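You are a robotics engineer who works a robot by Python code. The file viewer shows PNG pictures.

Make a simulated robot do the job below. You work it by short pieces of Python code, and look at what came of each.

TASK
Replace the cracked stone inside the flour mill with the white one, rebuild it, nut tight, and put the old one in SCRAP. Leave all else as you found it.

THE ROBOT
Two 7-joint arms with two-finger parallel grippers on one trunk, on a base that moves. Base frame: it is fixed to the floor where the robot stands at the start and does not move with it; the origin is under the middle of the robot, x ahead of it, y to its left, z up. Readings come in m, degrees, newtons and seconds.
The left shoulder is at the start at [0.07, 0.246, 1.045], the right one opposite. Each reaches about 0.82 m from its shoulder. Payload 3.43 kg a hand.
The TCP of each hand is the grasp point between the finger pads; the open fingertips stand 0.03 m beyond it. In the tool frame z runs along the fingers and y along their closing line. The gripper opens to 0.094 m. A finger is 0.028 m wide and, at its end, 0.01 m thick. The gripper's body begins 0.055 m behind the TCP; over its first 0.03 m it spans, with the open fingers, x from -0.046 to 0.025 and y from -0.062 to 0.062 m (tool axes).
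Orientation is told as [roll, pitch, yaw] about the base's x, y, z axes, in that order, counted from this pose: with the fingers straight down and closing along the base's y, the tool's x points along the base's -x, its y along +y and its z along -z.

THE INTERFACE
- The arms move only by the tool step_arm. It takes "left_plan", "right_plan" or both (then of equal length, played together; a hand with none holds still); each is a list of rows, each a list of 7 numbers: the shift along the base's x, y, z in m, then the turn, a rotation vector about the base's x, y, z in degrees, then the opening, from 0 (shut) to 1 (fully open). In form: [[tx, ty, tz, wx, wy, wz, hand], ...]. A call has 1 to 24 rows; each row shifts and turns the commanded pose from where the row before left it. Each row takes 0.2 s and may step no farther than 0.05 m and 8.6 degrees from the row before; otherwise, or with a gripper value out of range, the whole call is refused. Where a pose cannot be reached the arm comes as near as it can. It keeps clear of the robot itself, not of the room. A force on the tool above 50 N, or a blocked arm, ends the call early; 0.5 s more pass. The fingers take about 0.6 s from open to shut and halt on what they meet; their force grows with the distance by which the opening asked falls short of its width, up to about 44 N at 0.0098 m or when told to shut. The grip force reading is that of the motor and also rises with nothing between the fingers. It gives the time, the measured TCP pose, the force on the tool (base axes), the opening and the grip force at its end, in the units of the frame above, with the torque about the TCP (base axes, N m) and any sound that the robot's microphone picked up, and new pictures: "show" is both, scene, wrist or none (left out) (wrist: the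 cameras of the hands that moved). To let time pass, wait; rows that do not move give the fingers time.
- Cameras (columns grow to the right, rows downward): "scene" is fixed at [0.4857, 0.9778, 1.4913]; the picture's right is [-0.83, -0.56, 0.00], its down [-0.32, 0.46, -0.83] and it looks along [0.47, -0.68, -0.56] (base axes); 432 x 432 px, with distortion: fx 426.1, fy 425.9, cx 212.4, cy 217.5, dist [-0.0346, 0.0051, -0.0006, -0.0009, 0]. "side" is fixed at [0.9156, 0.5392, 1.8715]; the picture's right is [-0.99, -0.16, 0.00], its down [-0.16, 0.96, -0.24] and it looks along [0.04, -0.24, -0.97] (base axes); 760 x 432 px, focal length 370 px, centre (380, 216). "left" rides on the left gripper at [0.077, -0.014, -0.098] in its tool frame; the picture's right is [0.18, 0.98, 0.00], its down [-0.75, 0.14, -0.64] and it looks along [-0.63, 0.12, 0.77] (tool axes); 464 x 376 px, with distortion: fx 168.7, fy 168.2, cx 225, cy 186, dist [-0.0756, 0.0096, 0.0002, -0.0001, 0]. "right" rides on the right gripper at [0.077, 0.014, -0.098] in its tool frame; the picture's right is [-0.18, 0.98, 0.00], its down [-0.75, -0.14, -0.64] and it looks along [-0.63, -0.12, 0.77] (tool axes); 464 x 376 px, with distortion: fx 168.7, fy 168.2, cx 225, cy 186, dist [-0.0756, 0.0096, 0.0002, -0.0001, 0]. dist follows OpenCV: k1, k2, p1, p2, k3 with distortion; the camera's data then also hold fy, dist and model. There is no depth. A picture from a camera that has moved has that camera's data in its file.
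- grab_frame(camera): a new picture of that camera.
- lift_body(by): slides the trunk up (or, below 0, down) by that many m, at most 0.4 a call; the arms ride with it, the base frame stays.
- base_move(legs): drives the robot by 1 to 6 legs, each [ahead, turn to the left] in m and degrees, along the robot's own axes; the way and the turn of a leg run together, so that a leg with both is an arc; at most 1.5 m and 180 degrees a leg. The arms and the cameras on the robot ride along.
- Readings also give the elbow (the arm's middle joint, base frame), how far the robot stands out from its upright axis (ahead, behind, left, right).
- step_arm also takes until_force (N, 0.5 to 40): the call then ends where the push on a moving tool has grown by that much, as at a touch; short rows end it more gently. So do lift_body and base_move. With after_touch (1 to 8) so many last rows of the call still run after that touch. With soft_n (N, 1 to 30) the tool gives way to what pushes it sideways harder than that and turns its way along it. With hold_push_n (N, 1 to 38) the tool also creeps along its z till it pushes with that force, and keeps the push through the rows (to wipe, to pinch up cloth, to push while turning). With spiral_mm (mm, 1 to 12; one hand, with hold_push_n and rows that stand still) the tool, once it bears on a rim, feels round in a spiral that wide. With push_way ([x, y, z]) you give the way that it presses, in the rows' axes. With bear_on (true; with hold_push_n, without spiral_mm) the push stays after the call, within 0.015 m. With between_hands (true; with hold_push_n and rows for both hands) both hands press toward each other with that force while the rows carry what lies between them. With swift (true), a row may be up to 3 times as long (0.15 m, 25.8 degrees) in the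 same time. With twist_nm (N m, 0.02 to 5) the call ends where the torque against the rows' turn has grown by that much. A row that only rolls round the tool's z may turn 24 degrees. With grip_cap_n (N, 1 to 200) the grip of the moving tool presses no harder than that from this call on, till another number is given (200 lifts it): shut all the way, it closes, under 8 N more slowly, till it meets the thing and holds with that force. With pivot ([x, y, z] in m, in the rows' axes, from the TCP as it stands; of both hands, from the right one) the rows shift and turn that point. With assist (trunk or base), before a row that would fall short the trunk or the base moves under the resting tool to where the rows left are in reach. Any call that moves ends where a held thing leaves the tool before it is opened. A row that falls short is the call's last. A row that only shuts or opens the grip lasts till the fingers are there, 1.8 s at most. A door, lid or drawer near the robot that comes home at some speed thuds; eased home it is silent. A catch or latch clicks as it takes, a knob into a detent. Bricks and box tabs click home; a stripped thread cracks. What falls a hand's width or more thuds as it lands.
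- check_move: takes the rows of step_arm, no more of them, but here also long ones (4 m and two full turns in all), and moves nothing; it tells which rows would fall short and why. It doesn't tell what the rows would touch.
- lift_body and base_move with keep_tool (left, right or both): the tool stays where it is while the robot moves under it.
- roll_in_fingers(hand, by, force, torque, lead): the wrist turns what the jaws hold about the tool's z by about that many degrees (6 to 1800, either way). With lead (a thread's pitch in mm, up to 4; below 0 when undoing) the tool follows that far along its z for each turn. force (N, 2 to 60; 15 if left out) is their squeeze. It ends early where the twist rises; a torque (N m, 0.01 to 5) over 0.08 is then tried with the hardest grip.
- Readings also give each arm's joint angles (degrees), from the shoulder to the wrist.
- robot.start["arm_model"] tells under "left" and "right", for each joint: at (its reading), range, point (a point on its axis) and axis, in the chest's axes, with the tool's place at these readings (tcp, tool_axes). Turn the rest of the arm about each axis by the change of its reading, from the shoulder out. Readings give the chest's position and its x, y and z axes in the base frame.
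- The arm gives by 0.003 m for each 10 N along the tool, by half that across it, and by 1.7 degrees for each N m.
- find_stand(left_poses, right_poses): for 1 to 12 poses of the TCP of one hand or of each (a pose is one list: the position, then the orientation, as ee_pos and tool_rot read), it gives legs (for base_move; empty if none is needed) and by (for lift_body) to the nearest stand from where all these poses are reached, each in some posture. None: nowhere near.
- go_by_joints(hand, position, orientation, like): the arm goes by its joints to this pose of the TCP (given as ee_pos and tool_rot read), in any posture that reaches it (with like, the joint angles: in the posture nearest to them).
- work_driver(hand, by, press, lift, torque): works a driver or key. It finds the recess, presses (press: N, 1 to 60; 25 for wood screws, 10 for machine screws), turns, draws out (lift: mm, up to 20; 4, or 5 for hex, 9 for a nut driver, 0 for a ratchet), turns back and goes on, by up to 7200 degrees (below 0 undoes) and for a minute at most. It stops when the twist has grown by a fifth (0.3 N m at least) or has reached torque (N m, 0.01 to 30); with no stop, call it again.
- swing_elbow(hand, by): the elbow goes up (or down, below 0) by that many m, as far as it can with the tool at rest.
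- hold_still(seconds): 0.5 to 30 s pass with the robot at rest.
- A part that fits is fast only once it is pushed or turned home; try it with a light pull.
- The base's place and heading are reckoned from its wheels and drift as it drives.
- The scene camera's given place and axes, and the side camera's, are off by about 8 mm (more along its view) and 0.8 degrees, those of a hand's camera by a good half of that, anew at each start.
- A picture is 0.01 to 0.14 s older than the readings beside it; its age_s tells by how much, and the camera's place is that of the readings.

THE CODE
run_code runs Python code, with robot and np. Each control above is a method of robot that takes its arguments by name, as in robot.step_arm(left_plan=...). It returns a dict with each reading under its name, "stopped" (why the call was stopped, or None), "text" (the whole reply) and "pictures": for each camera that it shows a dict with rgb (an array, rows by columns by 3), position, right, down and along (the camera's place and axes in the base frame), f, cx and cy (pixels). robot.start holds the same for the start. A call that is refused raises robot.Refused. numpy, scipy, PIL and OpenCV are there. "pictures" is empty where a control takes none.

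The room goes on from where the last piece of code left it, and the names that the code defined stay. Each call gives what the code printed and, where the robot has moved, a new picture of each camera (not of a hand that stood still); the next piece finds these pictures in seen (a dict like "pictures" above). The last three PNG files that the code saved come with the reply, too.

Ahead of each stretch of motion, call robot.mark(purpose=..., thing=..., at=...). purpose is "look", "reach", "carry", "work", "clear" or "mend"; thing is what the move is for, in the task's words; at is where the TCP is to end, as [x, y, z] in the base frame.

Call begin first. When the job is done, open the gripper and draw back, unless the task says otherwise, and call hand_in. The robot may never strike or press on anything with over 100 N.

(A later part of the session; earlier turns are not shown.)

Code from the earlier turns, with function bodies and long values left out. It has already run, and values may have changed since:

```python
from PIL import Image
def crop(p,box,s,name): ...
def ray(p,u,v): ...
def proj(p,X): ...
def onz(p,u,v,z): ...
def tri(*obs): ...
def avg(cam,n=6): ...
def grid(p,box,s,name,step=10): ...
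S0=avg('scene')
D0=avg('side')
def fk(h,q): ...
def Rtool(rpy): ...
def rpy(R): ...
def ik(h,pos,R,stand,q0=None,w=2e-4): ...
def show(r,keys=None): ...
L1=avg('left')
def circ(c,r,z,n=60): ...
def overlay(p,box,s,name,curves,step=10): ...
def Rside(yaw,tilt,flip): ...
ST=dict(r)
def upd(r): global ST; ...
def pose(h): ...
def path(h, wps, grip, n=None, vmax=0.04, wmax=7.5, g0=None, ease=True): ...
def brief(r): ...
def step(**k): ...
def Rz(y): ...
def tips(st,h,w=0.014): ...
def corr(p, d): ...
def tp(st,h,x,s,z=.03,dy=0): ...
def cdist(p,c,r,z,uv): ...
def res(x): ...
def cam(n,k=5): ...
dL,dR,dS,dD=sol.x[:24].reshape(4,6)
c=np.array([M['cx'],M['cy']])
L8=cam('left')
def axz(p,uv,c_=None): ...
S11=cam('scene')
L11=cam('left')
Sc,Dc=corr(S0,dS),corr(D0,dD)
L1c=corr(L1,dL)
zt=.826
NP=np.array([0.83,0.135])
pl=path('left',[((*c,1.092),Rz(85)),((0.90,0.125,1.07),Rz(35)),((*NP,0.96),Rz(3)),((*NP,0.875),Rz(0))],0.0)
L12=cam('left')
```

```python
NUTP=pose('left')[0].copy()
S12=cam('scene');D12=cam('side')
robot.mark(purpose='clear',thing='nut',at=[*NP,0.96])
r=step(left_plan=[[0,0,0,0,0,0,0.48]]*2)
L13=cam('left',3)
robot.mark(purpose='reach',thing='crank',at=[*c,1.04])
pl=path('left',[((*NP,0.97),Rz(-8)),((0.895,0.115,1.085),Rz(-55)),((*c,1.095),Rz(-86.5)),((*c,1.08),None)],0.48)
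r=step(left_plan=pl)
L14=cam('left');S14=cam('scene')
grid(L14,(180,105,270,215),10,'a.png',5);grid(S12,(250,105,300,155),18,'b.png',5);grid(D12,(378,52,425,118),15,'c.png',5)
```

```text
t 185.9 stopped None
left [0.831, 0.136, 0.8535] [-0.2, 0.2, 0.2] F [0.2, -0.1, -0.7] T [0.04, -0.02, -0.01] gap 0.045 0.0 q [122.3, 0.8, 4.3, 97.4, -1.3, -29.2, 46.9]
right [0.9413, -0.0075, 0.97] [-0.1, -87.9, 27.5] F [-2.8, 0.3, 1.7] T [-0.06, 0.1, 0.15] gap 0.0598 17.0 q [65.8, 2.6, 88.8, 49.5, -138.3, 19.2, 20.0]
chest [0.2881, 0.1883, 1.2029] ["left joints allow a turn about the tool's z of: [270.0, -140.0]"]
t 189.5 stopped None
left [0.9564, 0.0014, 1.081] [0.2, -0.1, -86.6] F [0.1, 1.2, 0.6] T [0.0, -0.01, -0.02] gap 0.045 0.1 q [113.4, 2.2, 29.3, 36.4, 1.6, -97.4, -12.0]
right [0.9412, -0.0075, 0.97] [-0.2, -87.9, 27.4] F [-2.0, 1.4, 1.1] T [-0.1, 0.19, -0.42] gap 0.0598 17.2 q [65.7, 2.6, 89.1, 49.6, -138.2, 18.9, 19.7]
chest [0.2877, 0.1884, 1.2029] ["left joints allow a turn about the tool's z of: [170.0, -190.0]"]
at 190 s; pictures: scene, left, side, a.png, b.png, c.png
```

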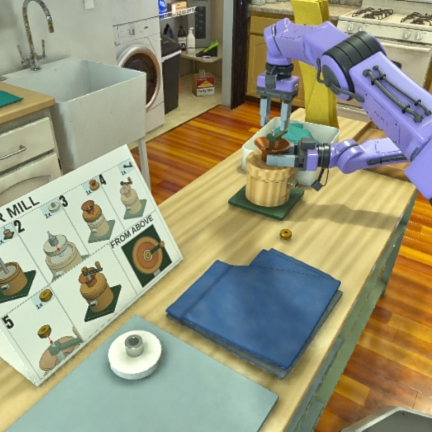

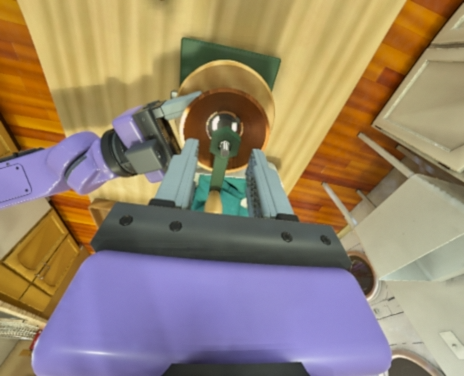

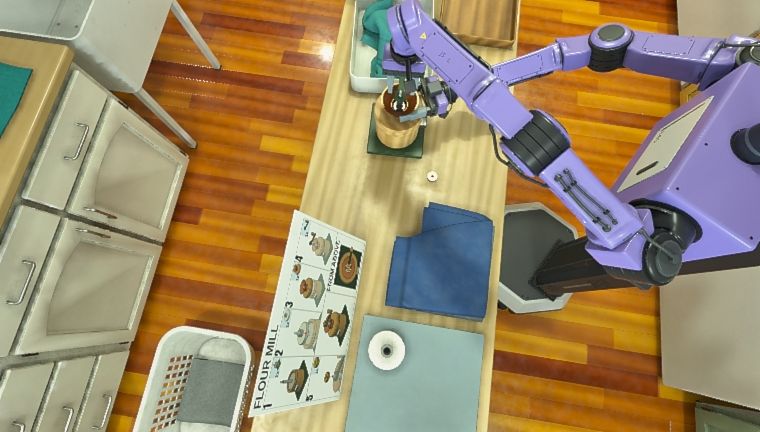

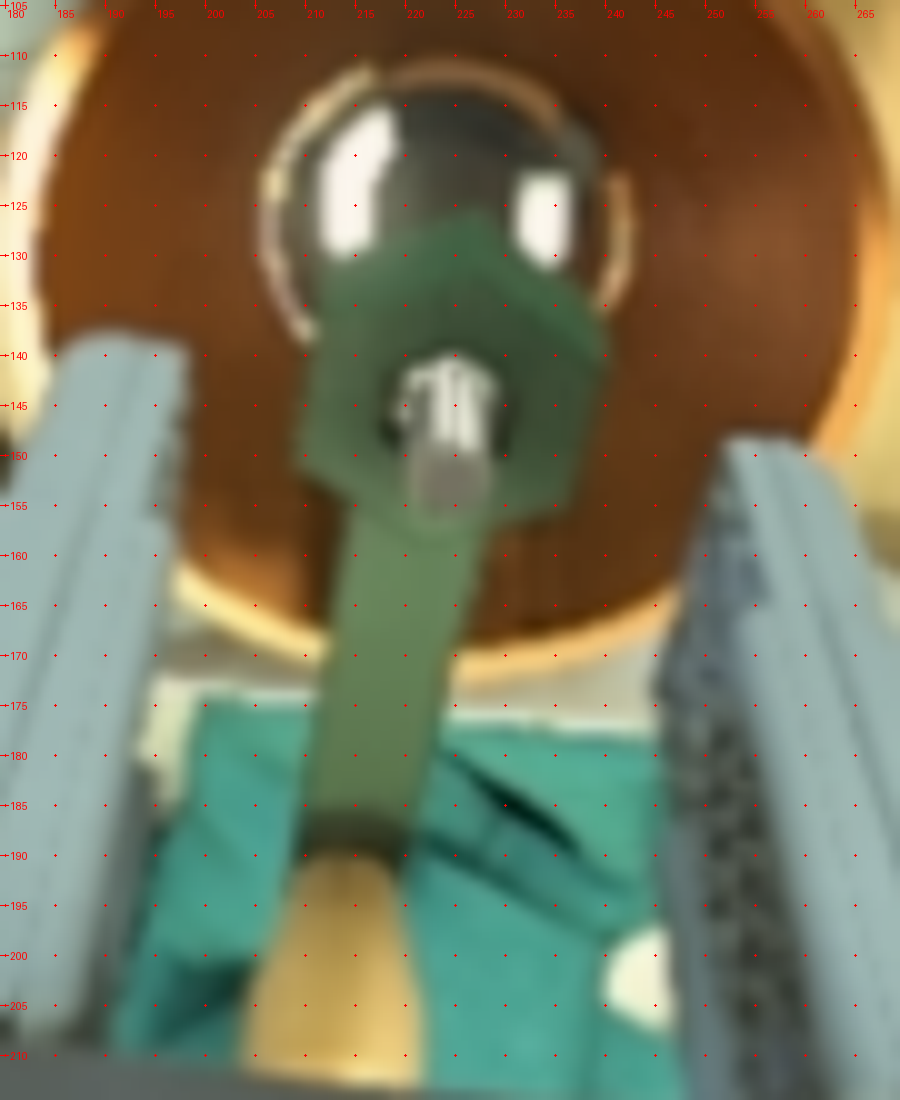

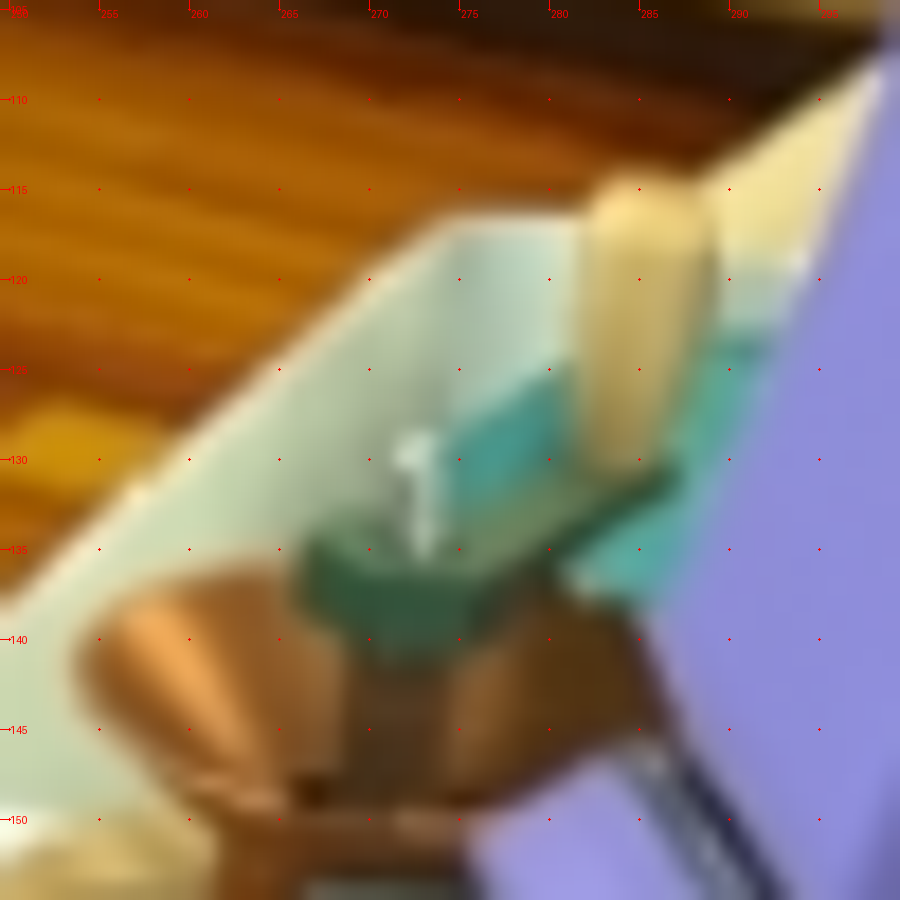

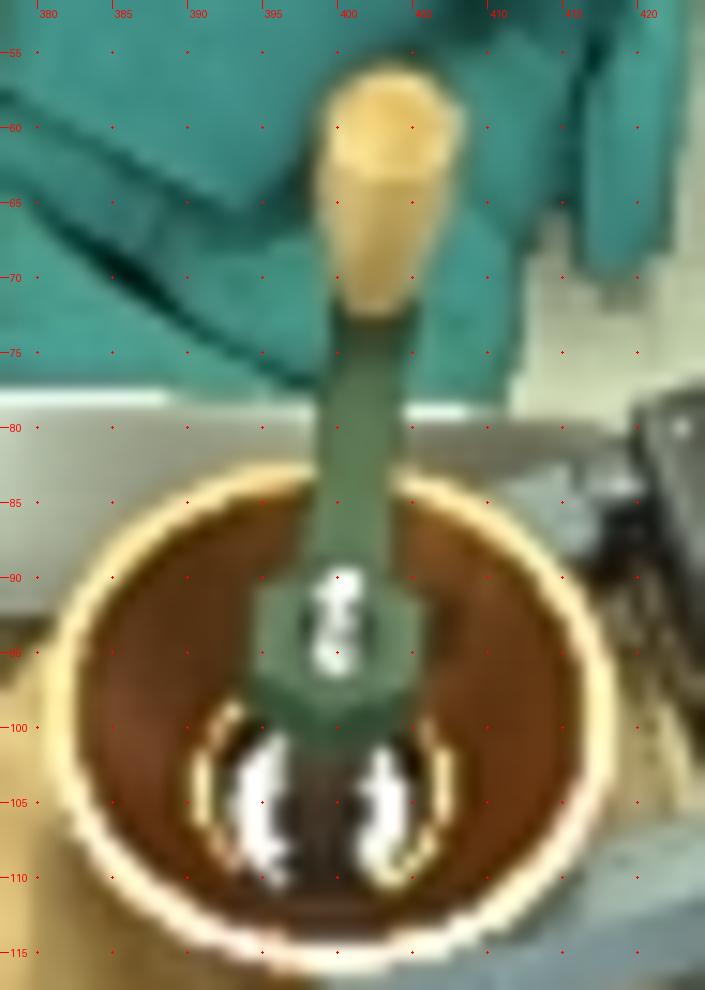

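```python
k0,_=tri((Dc,403.7,59),(Sc,285.5,113.8));k1,_=tri((D12,403.6,59.7),(S12,285.5,116.8));print(k0,k1)
def ang(k): return np.degrees(np.arctan2(k[2]-1.017,np.linalg.norm(k[:2]-c))),np.degrees(np.arctan2(*(k[:2]-c)[::-1]))
print(ang(k0),ang(k1))
print('knob base',tri((Dc,402.5,68.3),(Sc,284.3,126.7)),tri((D12,402.3,70.5),(S12,284,130)))
print('stud top',axz(L14,(224.6,152.6)))
print('hub corners',[onz(L14,*uv,1.0235).round(4) for uv in [(209.2,151),(236.6,156),(240,140.5),(211.5,136)]])
print('arm',[onz(L14,*uv,z).round(4) for uv,z in [((213.7,160),1.018),((227.6,160),1.018),((210,185),1.013),((221.3,185),1.013)]])
```

```text
[ 0.961  -0.0783  1.0574] [ 0.9619 -0.0837  1.047 ]
(np.float64(26.907868542159726), np.float64(-87.04773884806815)) (np.float64(19.430074587657014), np.float64(-86.62958326535414))
knob base (array([ 0.9615, -0.0794,  1.019 ]), [0.001, 0.001]) (array([ 0.9615, -0.08  ,  1.0089]), [0.0009, 0.0009])
stud top [0.9571 0.0012 1.0362]
hub corners [array([ 0.9431, -0.0075,  1.0235]), array([ 0.9719, -0.0066,  1.0235]), array([0.9703, 0.011 , 1.0235]), array([0.9423, 0.009 , 1.0235])]
arm [array([ 0.9501, -0.0204,  1.018 ]), array([ 0.965 , -0.0168,  1.018 ]), array([ 0.9532, -0.0611,  1.013 ]), array([ 0.9672, -0.0577,  1.013 ])]
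at 190 s; pictures: none, as the robot has not moved
```

```python
dcr=np.array([np.cos(np.radians(-86.7)),np.sin(np.radians(-86.7)),0]);acr=np.cross([0,0,1],dcr)
robot.mark(purpose='reach',thing='crank',at=[*c,1.041])
r=step(left_plan=path('left',[((0.9570,0.0012,1.041),Rz(-86.7))],0.45,n=4))
r=step(left_plan=[[0,0,0,0,0,0,0.0]]*2,grip_cap_n=35)
L15=cam('left');ST15=dict(ST);S15=cam('scene')
grid(L15,(180,115,270,215),10,'a.png',5);grid(S15,(250,105,300,155),18,'b.png',5)
```

```text
t 190.8 stopped None
left [0.9565, 0.001, 1.0392] [0.2, -0.1, -86.6] F [0.7, 0.6, -0.3] T [0.01, 0.0, 0.0] gap 0.0418 0.0 q [110.7, 2.2, 28.0, 38.4, -0.6, -91.2, -14.2]
right [0.9412, -0.0075, 0.97] [-0.4, -87.9, 27.6] F [-3.9, 1.4, 1.1] T [-0.19, -0.13, -0.33] gap 0.0598 16.4 q [65.7, 2.7, 89.0, 49.6, -138.2, 19.0, 19.8]
chest [0.288, 0.1884, 1.2029] ["left joints allow a turn about the tool's z of: [170.0, -200.0]"]
t 191.9 stopped None
left [0.9561, 0.0004, 1.0395] [-0.1, 0.2, -86.4] F [3.7, 1.2, -0.2] T [0.03, -0.06, -0.04] gap 0.0288 34.7 q [110.0, 2.0, 28.1, 37.0, -0.1, -92.4, -14.0]
right [0.9412, -0.0075, 0.97] [-0.1, -88.0, 27.3] F [-4.6, -1.2, 2.2] T [-0.11, -0.2, 0.08] gap 0.0598 17.2 q [65.7, 2.7, 88.9, 49.7, -138.3, 19.1, 19.9]
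chest [0.2882, 0.1886, 1.2029] ["left joints allow a turn about the tool's z of: [170.0, -200.0]"]
at 192 s; pictures: scene, left, side, a.png, b.png
```

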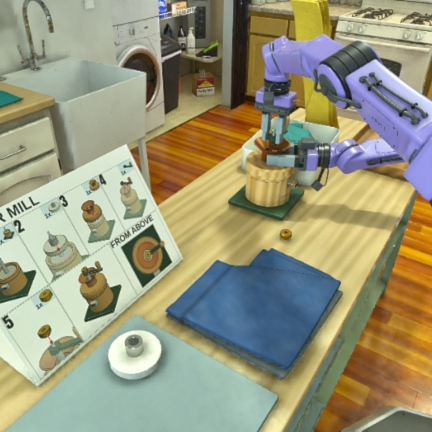

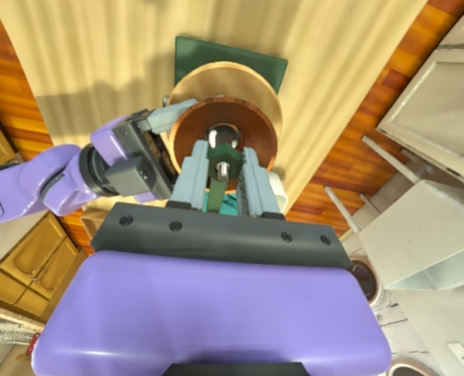

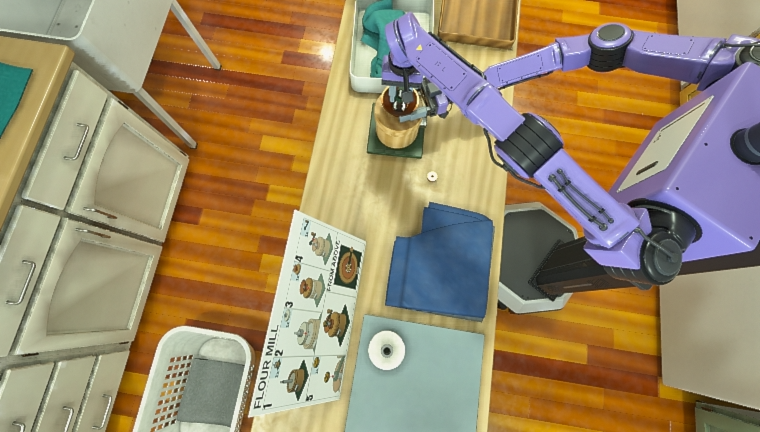

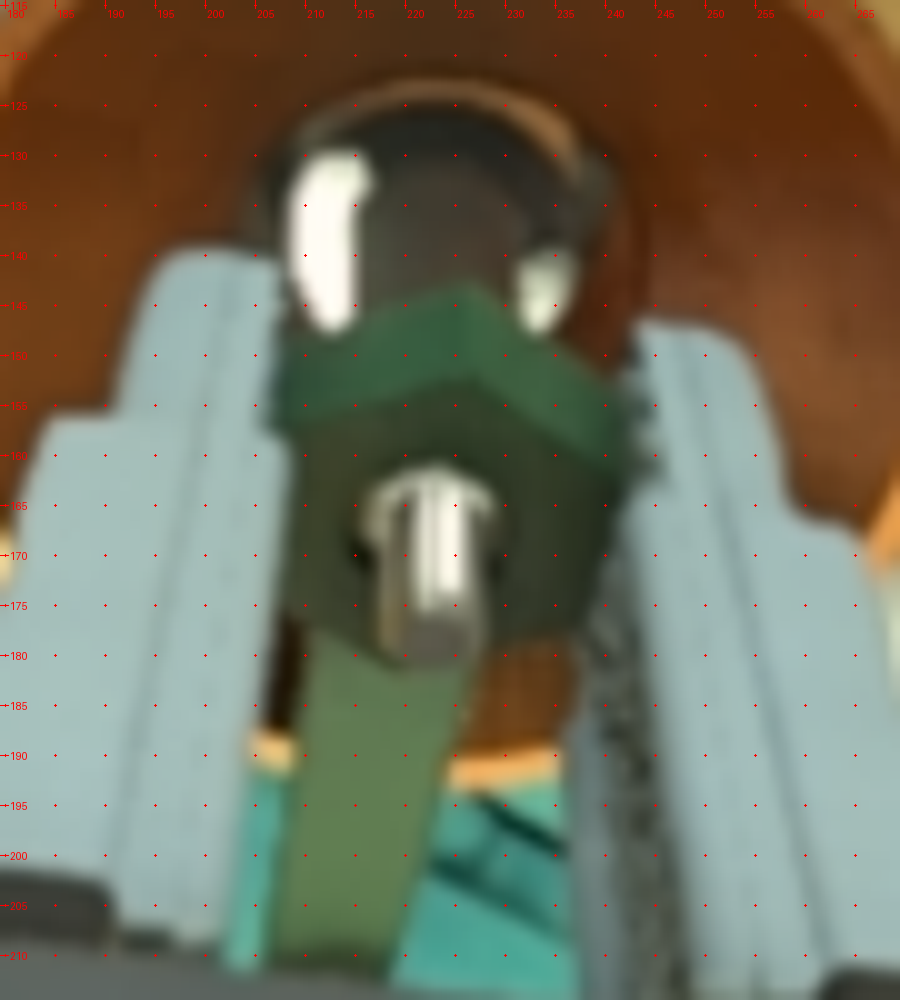

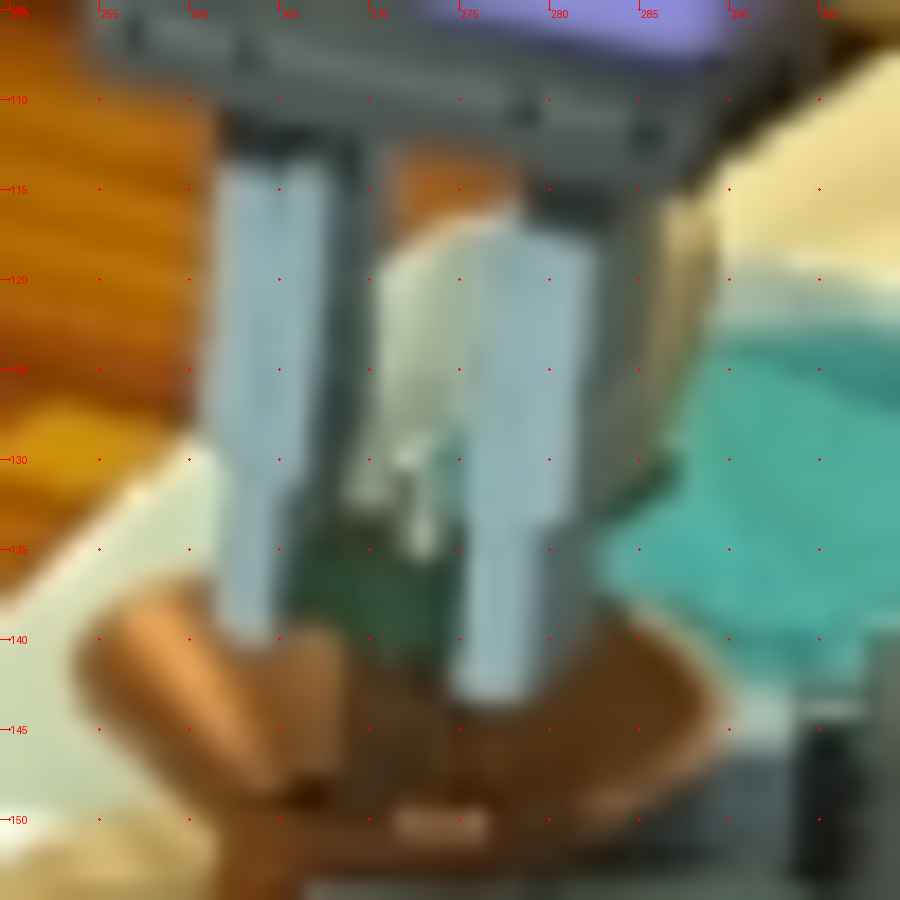

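```python
robot.mark(purpose='carry',thing='crank',at=[0.95,0.235,0.855])
w=(-4.0*acr/3).tolist()
rows=[[0.0002,0.0001,0.002,*w,0.0]]*3+[[0,0,0.005,0,0,0,0.0]]*6
r=step(left_plan=rows,pivot=[0,0,-0.022],until_force=10)
L16=cam('left');ST16=dict(ST);S16=cam('scene')
grid(L16,(180,105,270,215),10,'a.png',5);grid(S16,(250,95,300,155),16,'b.png',5)
```

```text
t 194.3 stopped None
left [0.9575, 0.0012, 1.0745] [0.2, -3.7, -86.6] F [-0.4, -0.6, -1.2] T [0.06, -0.03, -0.03] gap 0.0288 34.8 q [115.6, 4.7, 29.1, 42.2, 0.6, -90.3, -15.1]
right [0.9412, -0.0076, 0.97] [0.0, -87.9, 27.2] F [-0.7, 1.8, 0.5] T [-0.06, 0.47, -0.15] gap 0.0598 17.0 q [65.8, 2.7, 88.8, 49.6, -138.3, 19.1, 20.0]
chest [0.288, 0.1882, 1.2029] ["left joints allow a turn about the tool's z of: [170.0, -200.0]"]
at 194 s; pictures: scene, left, side, a.png, b.png
```

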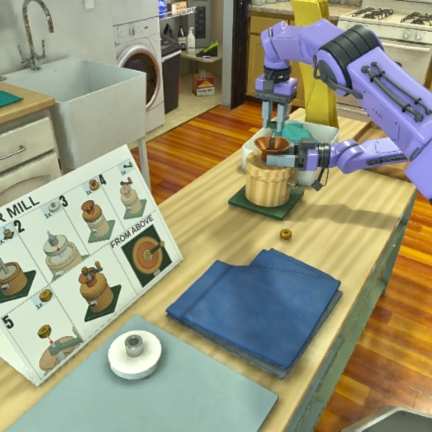

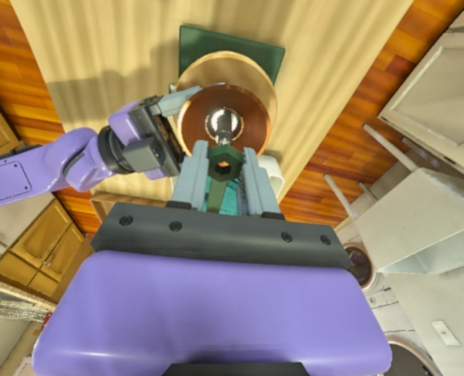

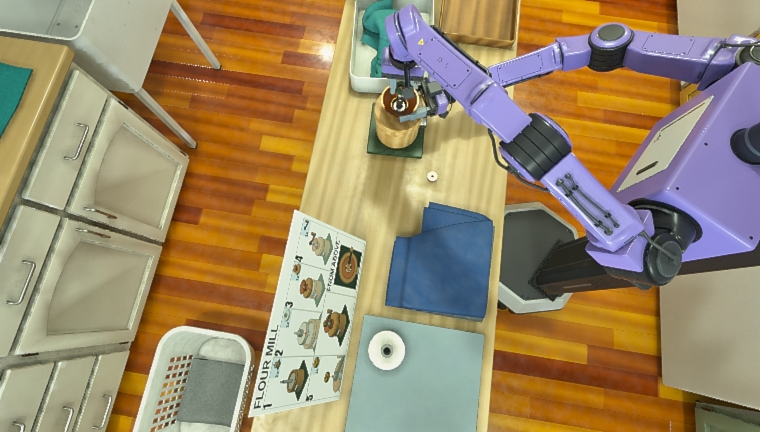

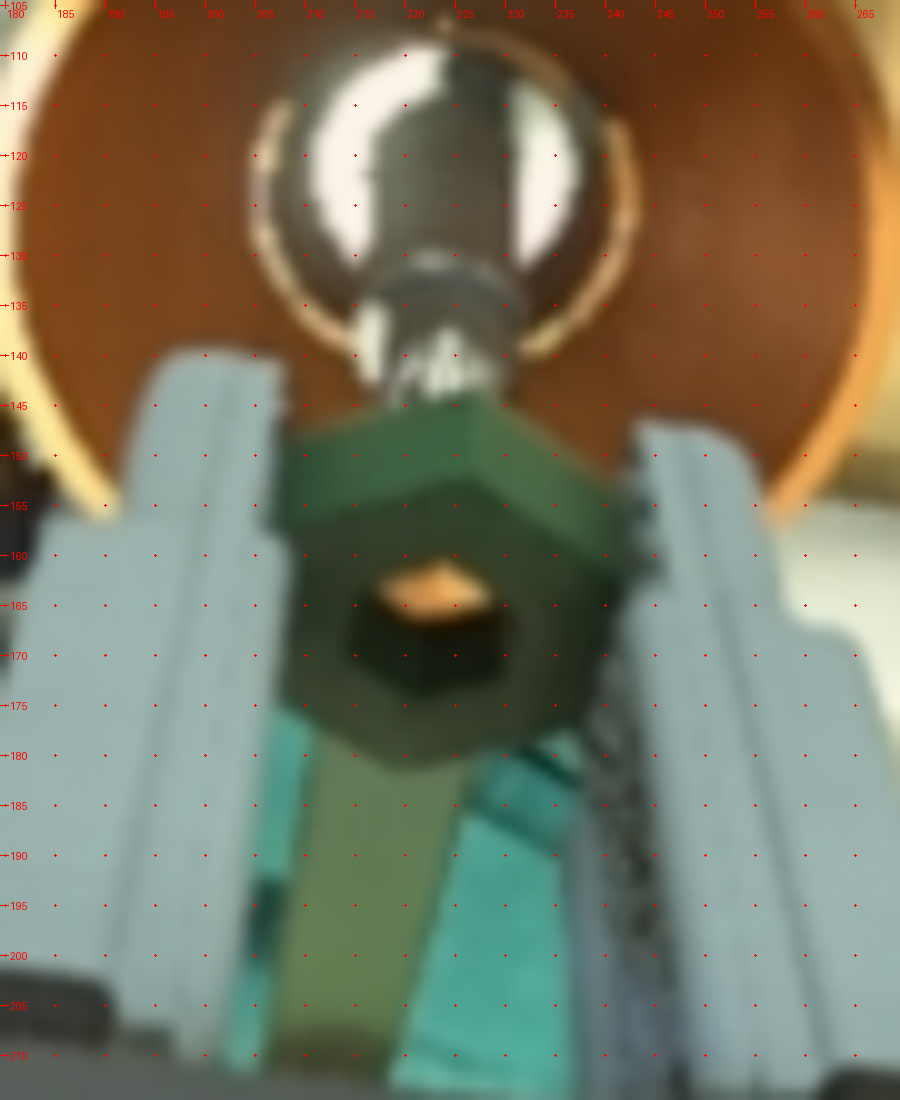

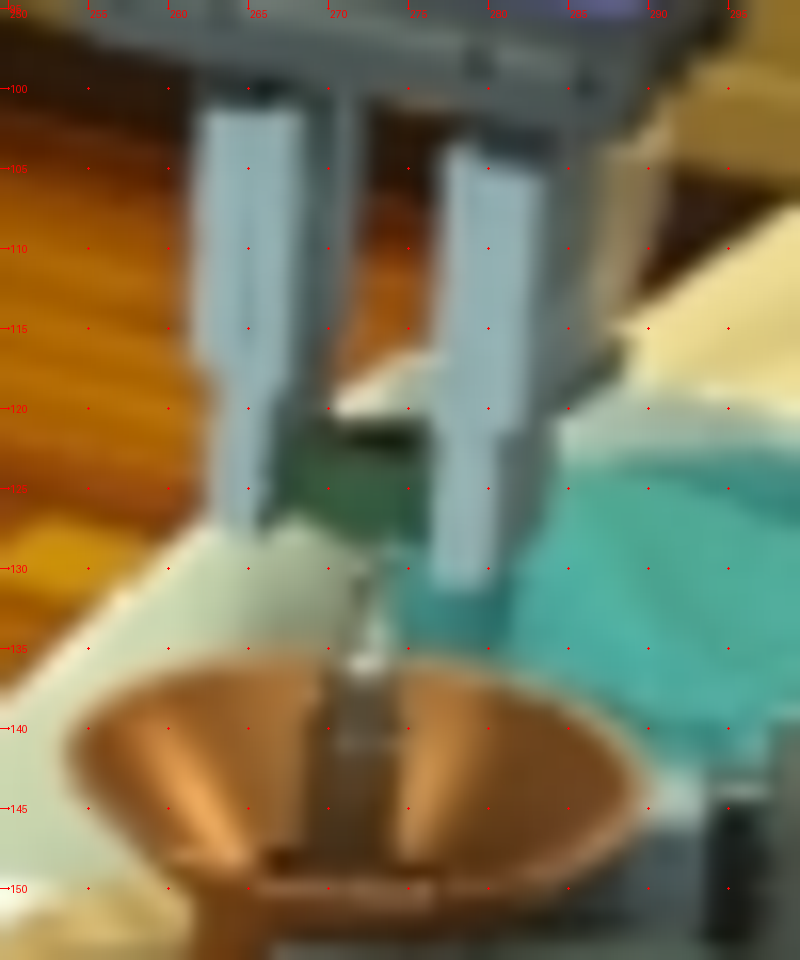

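```python
CP=np.array([0.94,0.225])
pl=path('left',[((*c,1.09),None),((0.945,0.17,1.08),None),((*CP,1.0),None),((*CP,0.868),None)],0.0)
print(robot.check_move(left_plan=pl)['text'])
r=step(left_plan=pl)
r=step(left_plan=[[0,0,-0.004,0,0,0,0.0]]*7,until_force=3)
L17=cam('left');S17=cam('scene');ST17=dict(ST)
grid(L17,(180,105,270,215),10,'a.png',5)
uv=proj(S17,[*CP,.84])[0].astype(int);grid(S17,(uv[0]-35,uv[1]-50,uv[0]+55,uv[1]+25),12,'b.png',5)
```

```text
every row is in reach
t 197.1 stopped None
left [0.9402, 0.226, 0.8691] [-0.2, -3.9, -86.6] F [-0.8, -0.3, -1.4] T [0.1, -0.02, -0.04] gap 0.0288 34.7 q [116.8, 35.0, 17.0, 83.2, -31.6, -47.1, -33.3]
right [0.9411, -0.0075, 0.97] [0.0, -87.8, 27.1] F [1.3, 0.9, 0.0] T [-0.06, -0.16, -0.57] gap 0.0598 17.1 q [65.7, 2.7, 88.9, 49.5, -138.3, 19.1, 19.9]
chest [0.2881, 0.19, 1.2036] ["left joints allow a turn about the tool's z of: [160.0, -260.0]"]
t 198.9 stopped stopped in row 7 (left hand): the force on the tool changed by as much as was asked; the commanded pose now lies on the row's line, as far along as the tool got
left [0.9407, 0.2265, 0.8509] [-0.1, -3.9, -86.6] F [-0.5, 0.2, -2.0] T [0.06, 0.01, 0.0] gap 0.0288 35.0 q [113.7, 34.4, 17.6, 81.2, -31.5, -45.6, -34.3]
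right [0.9411, -0.0075, 0.97] [-0.1, -87.9, 27.3] F [-4.6, -2.7, 1.6] T [0.07, 0.5, 1.16] gap 0.0598 17.3 q [65.7, 2.6, 88.9, 49.5, -138.3, 19.1, 19.8]
chest [0.288, 0.1899, 1.2035] ["left joints allow a turn about the tool's z of: [160.0, -260.0]", "stopped in row 7 (left hand): the force on the tool changed by as much as was asked; the commanded pose now lies on the row's line, as far along as the tool got"]
at 199 s; pictures: scene, left, side, a.png, b.png
```

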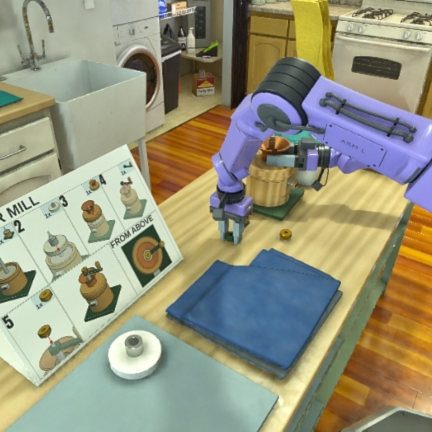

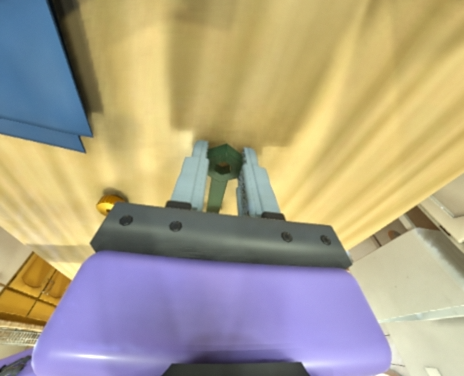

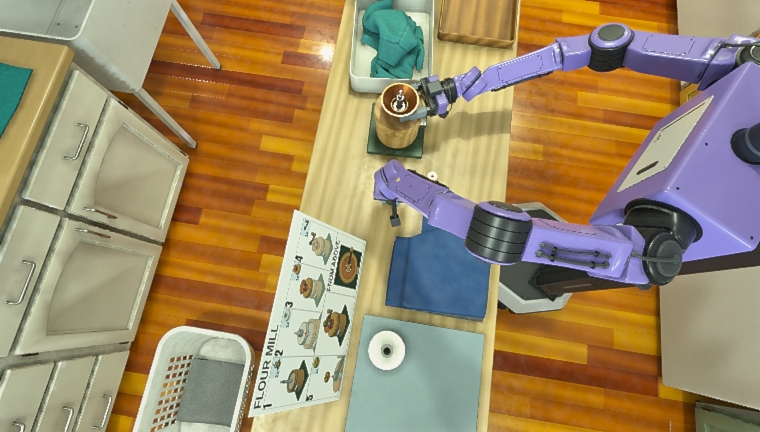

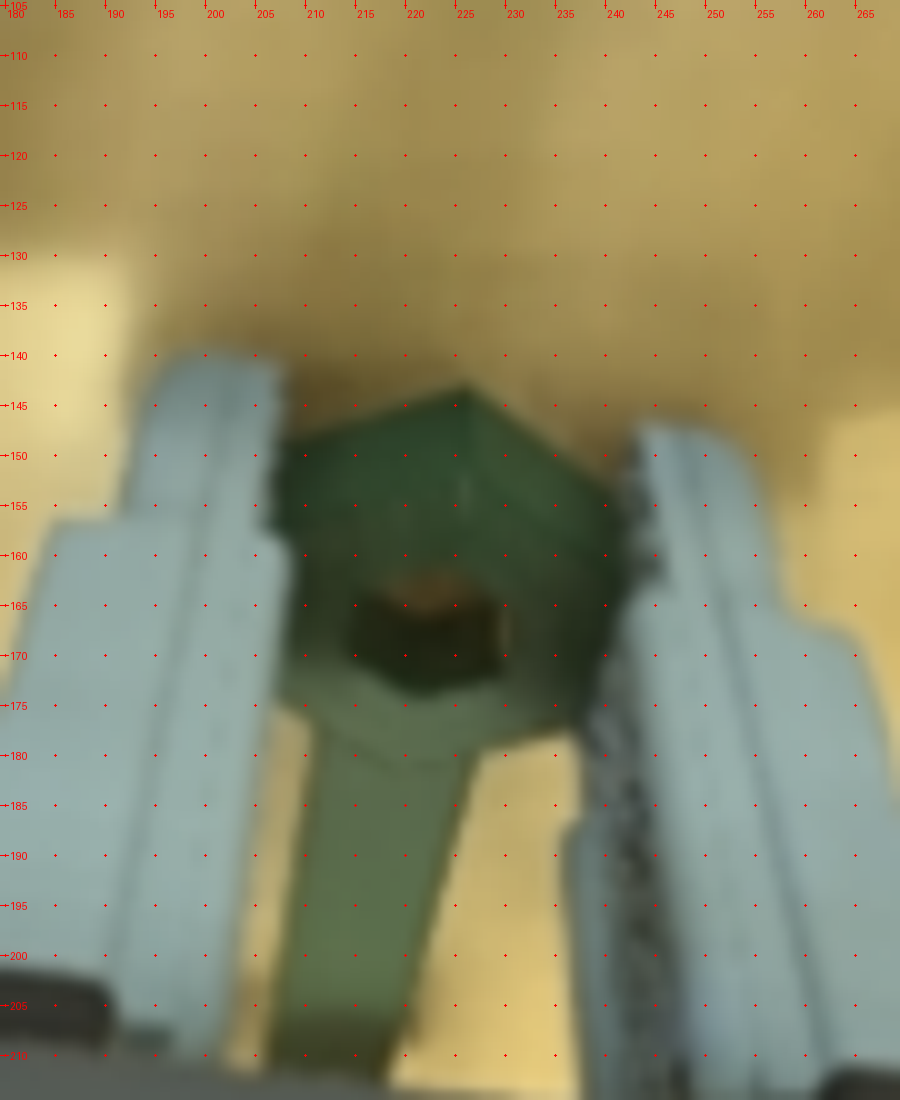

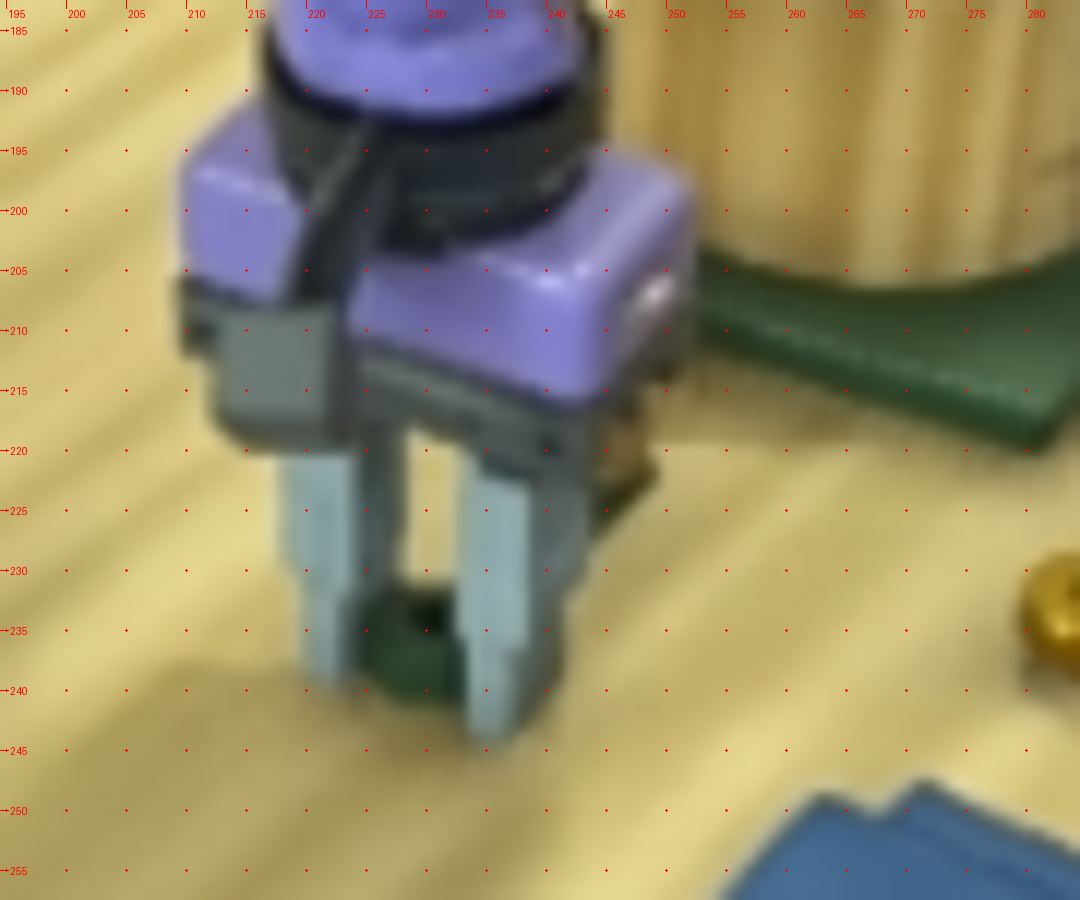

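```python
CRP,CRR=pose('left')
robot.mark(purpose='clear',thing='crank',at=[0.95,0.20,1.08])
r=step(left_plan=[[0,0,0,0,0,0,0.48]]*2)
L18=cam('left')
r=step(left_plan=path('left',[((*CP,0.95),None),((0.95,0.19,1.09),Rz(-86.7))],0.55))
LIDP,LIDR=pose('right');R18=cam('right');L19=cam('left')
robot.mark(purpose='carry',thing='hopper lid',at=[0.80,-0.125,1.095])
r=step(right_plan=[[0,0,0.004,0,0,0,0.0]]*6,until_force=15)
R20=cam('right');L20=cam('left');S20=cam('scene')
a=np.hstack([R18['rgb'][0:260,90:390],R20['rgb'][0:260,90:390]]);Image.fromarray(a).resize((1500,650),Image.BICUBIC).save('a.png')
grid(L18,(180,105,270,215),8,'b.png',5);grid(L20,(120,110,330,260),6,'c.png')
```

```text
t 199.7 stopped None
left [0.9407, 0.2266, 0.8511] [-0.1, -3.9, -86.6] F [0.0, -0.2, -0.5] T [0.03, 0.03, 0.0] gap 0.045 0.0 q [113.7, 34.4, 17.6, 81.2, -31.5, -45.6, -34.3]
right [0.9411, -0.0076, 0.97] [-0.3, -87.9, 27.5] F [-4.0, -0.3, 1.3] T [-0.14, -0.15, 0.03] gap 0.0598 17.0 q [65.6, 2.6, 89.0, 49.5, -138.3, 19.1, 19.8]
chest [0.288, 0.1898, 1.2036] ["left joints allow a turn about the tool's z of: [160.0, -260.0]"]
t 201.9 stopped None
left [0.9502, 0.1881, 1.0894] [0.0, 0.0, -86.5] F [0.1, -1.1, 0.8] T [-0.04, -0.03, 0.03] gap 0.0519 0.1 q [139.8, 28.3, 17.9, 80.1, -13.1, -80.2, -22.4]
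right [0.9411, -0.0076, 0.97] [0.2, -87.9, 27.0] F [-1.8, -0.5, 0.4] T [0.28, -0.15, 0.26] gap 0.0598 17.0 q [65.7, 2.7, 88.9, 49.6, -138.2, 19.0, 19.9]
chest [0.2875, 0.1904, 1.2043] ["left joints allow a turn about the tool's z of: [180.0, -230.0]"]
t 203.9 stopped None
left [0.9511, 0.1893, 1.0894] [-0.1, 0.1, -86.5] F [-0.1, 1.1, 0.0] T [-0.01, -0.02, 0.04] gap 0.0519 0.1 q [139.8, 28.2, 17.9, 80.1, -13.0, -80.2, -22.4]
right [0.9405, -0.0089, 0.9933] [0.5, -87.8, 26.7] F [-0.3, -0.6, -1.0] T [-0.07, 0.04, -0.02] gap 0.0598 16.5 q [67.6, 4.9, 90.1, 54.4, -135.9, 15.3, 19.9]
chest [0.2893, 0.1896, 1.2045] ["right joints allow a turn about the tool's z of: [170.0, -210.0]"]
at 204 s; pictures: scene, right, left, side, a.png, b.png, c.png
```

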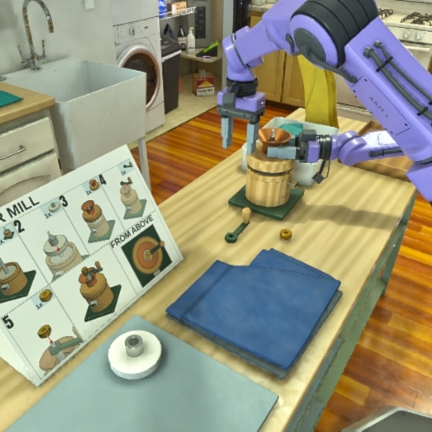

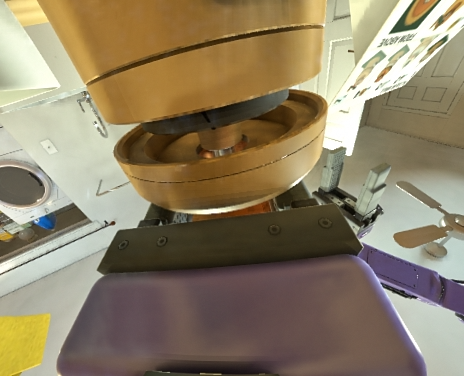

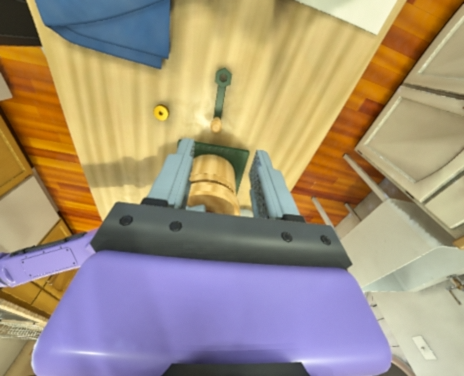

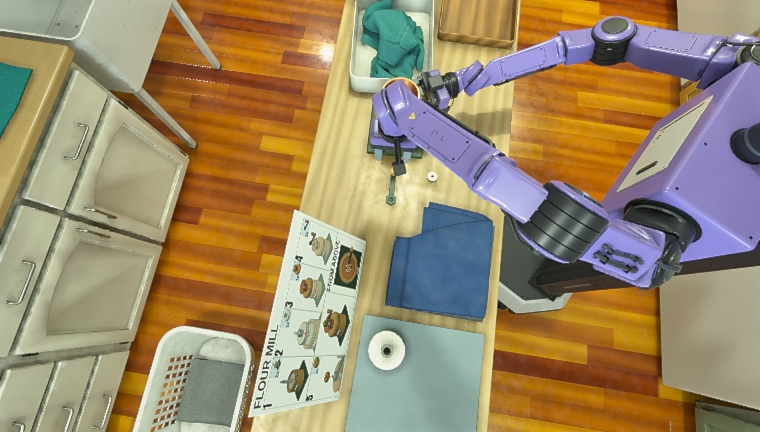

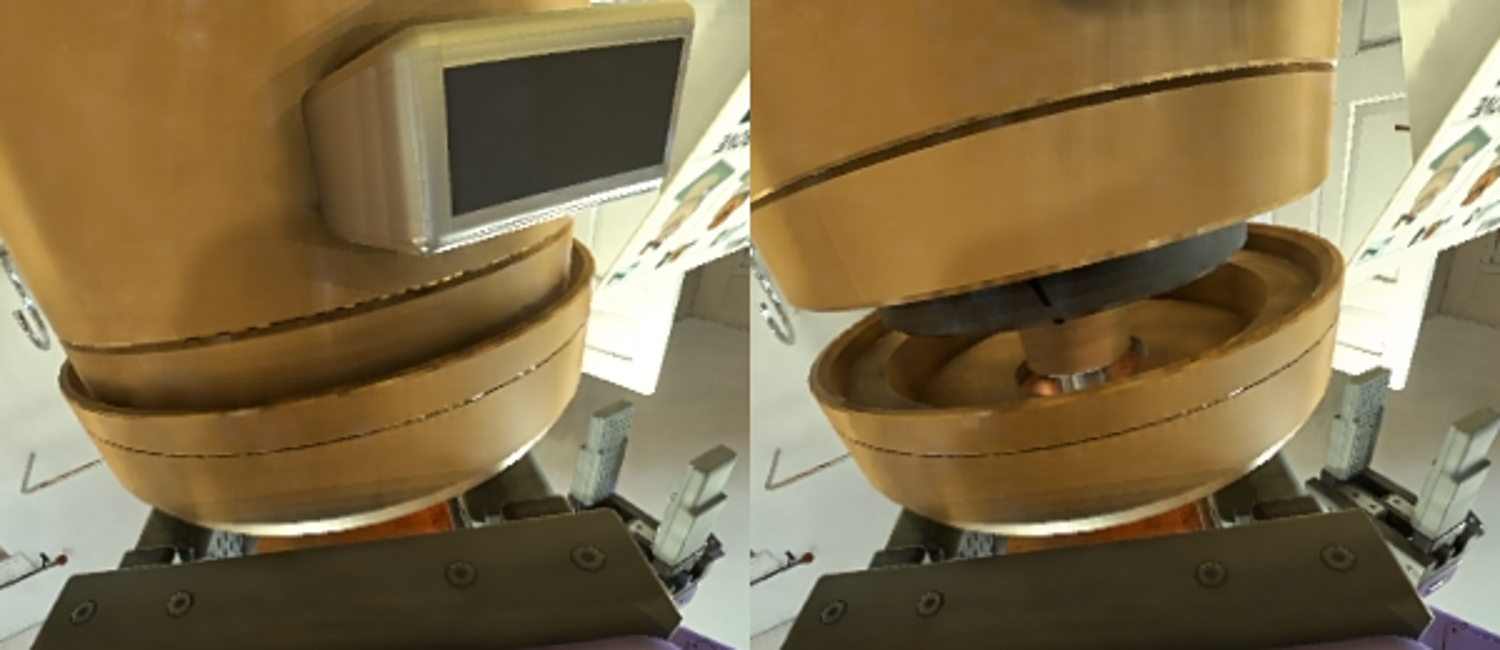

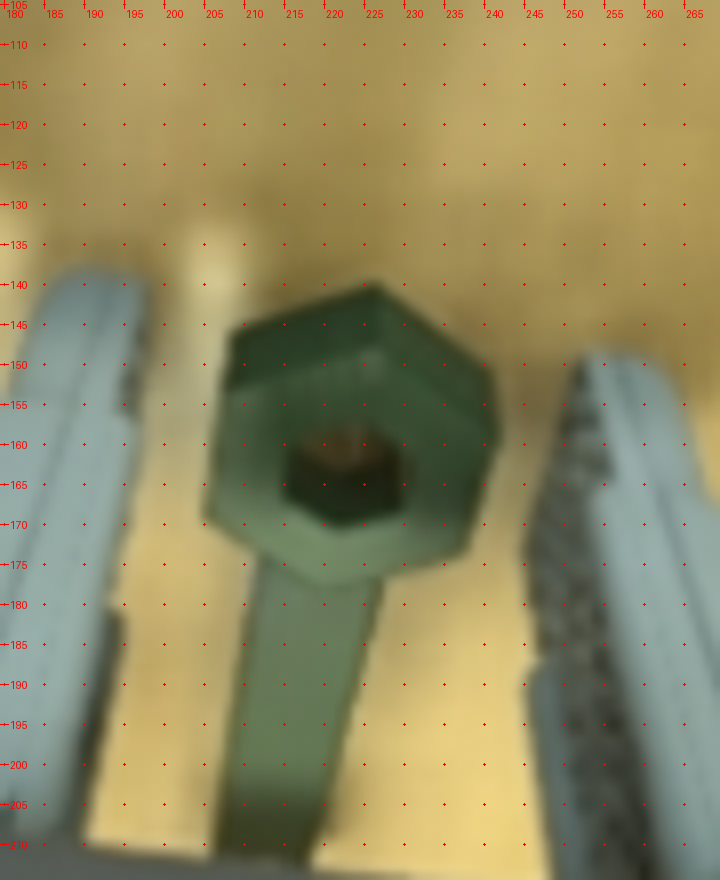

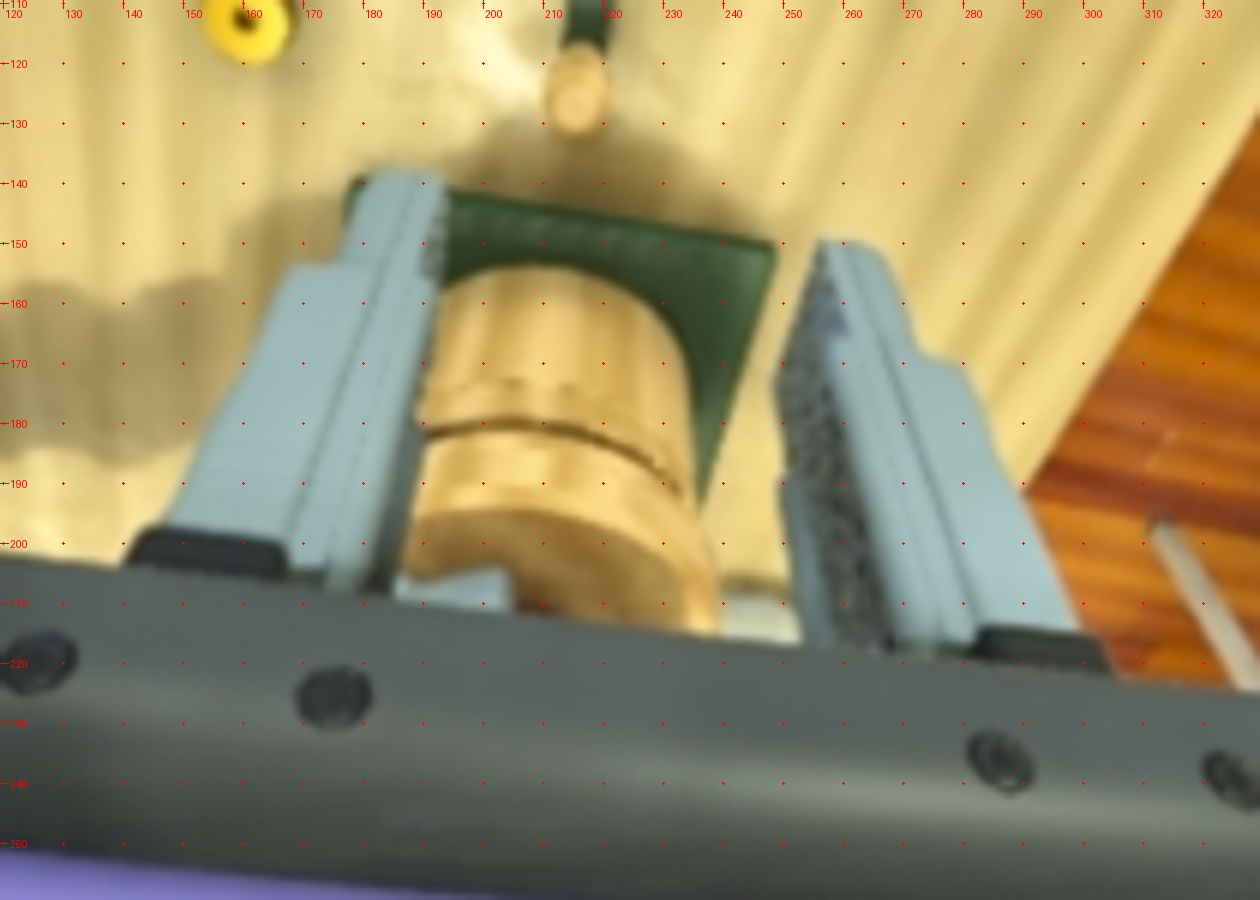

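```python
LA=np.array([0.80,-0.125,1.085])
pr=path('right',[((*LIDP[:2],1.10),LIDR),((LIDP[0]-.03,LIDP[1]-.025,1.105),None),(LA,None)],0.0,vmax=.025)
print(len(pr),robot.check_move(right_plan=pr)['text'])
r=step(right_plan=pr)
R21=cam('right');L21=cam('left');S21=cam('scene');D21=cam('side')
grid(R21,(110,0,350,230),5,'a.png');grid(S21,(235,110,315,215),10,'b.png',5);grid(D21,(365,75,435,160),12,'c.png',5)
```

```text
13 every row is in reach
t 207.0 stopped None
left [0.9511, 0.1892, 1.0894] [-0.1, 0.1, -86.5] F [-0.2, -0.6, 0.2] T [-0.02, 0.02, 0.02] gap 0.0519 0.1 q [139.9, 28.2, 17.9, 80.1, -13.0, -80.3, -22.4]
right [0.8012, -0.1227, 1.0861] [1.2, -88.1, 26.1] F [0.2, -0.7, -2.3] T [-0.03, 0.02, -0.03] gap 0.0598 16.6 q [71.6, 45.6, 94.7, 100.6, -131.0, 5.0, 24.2]
chest [0.2891, 0.188, 1.2026] ["right joints allow a turn about the tool's z of: [180.0, -220.0]"]
at 207 s; pictures: scene, right, side, a.png, b.png, c.png
```

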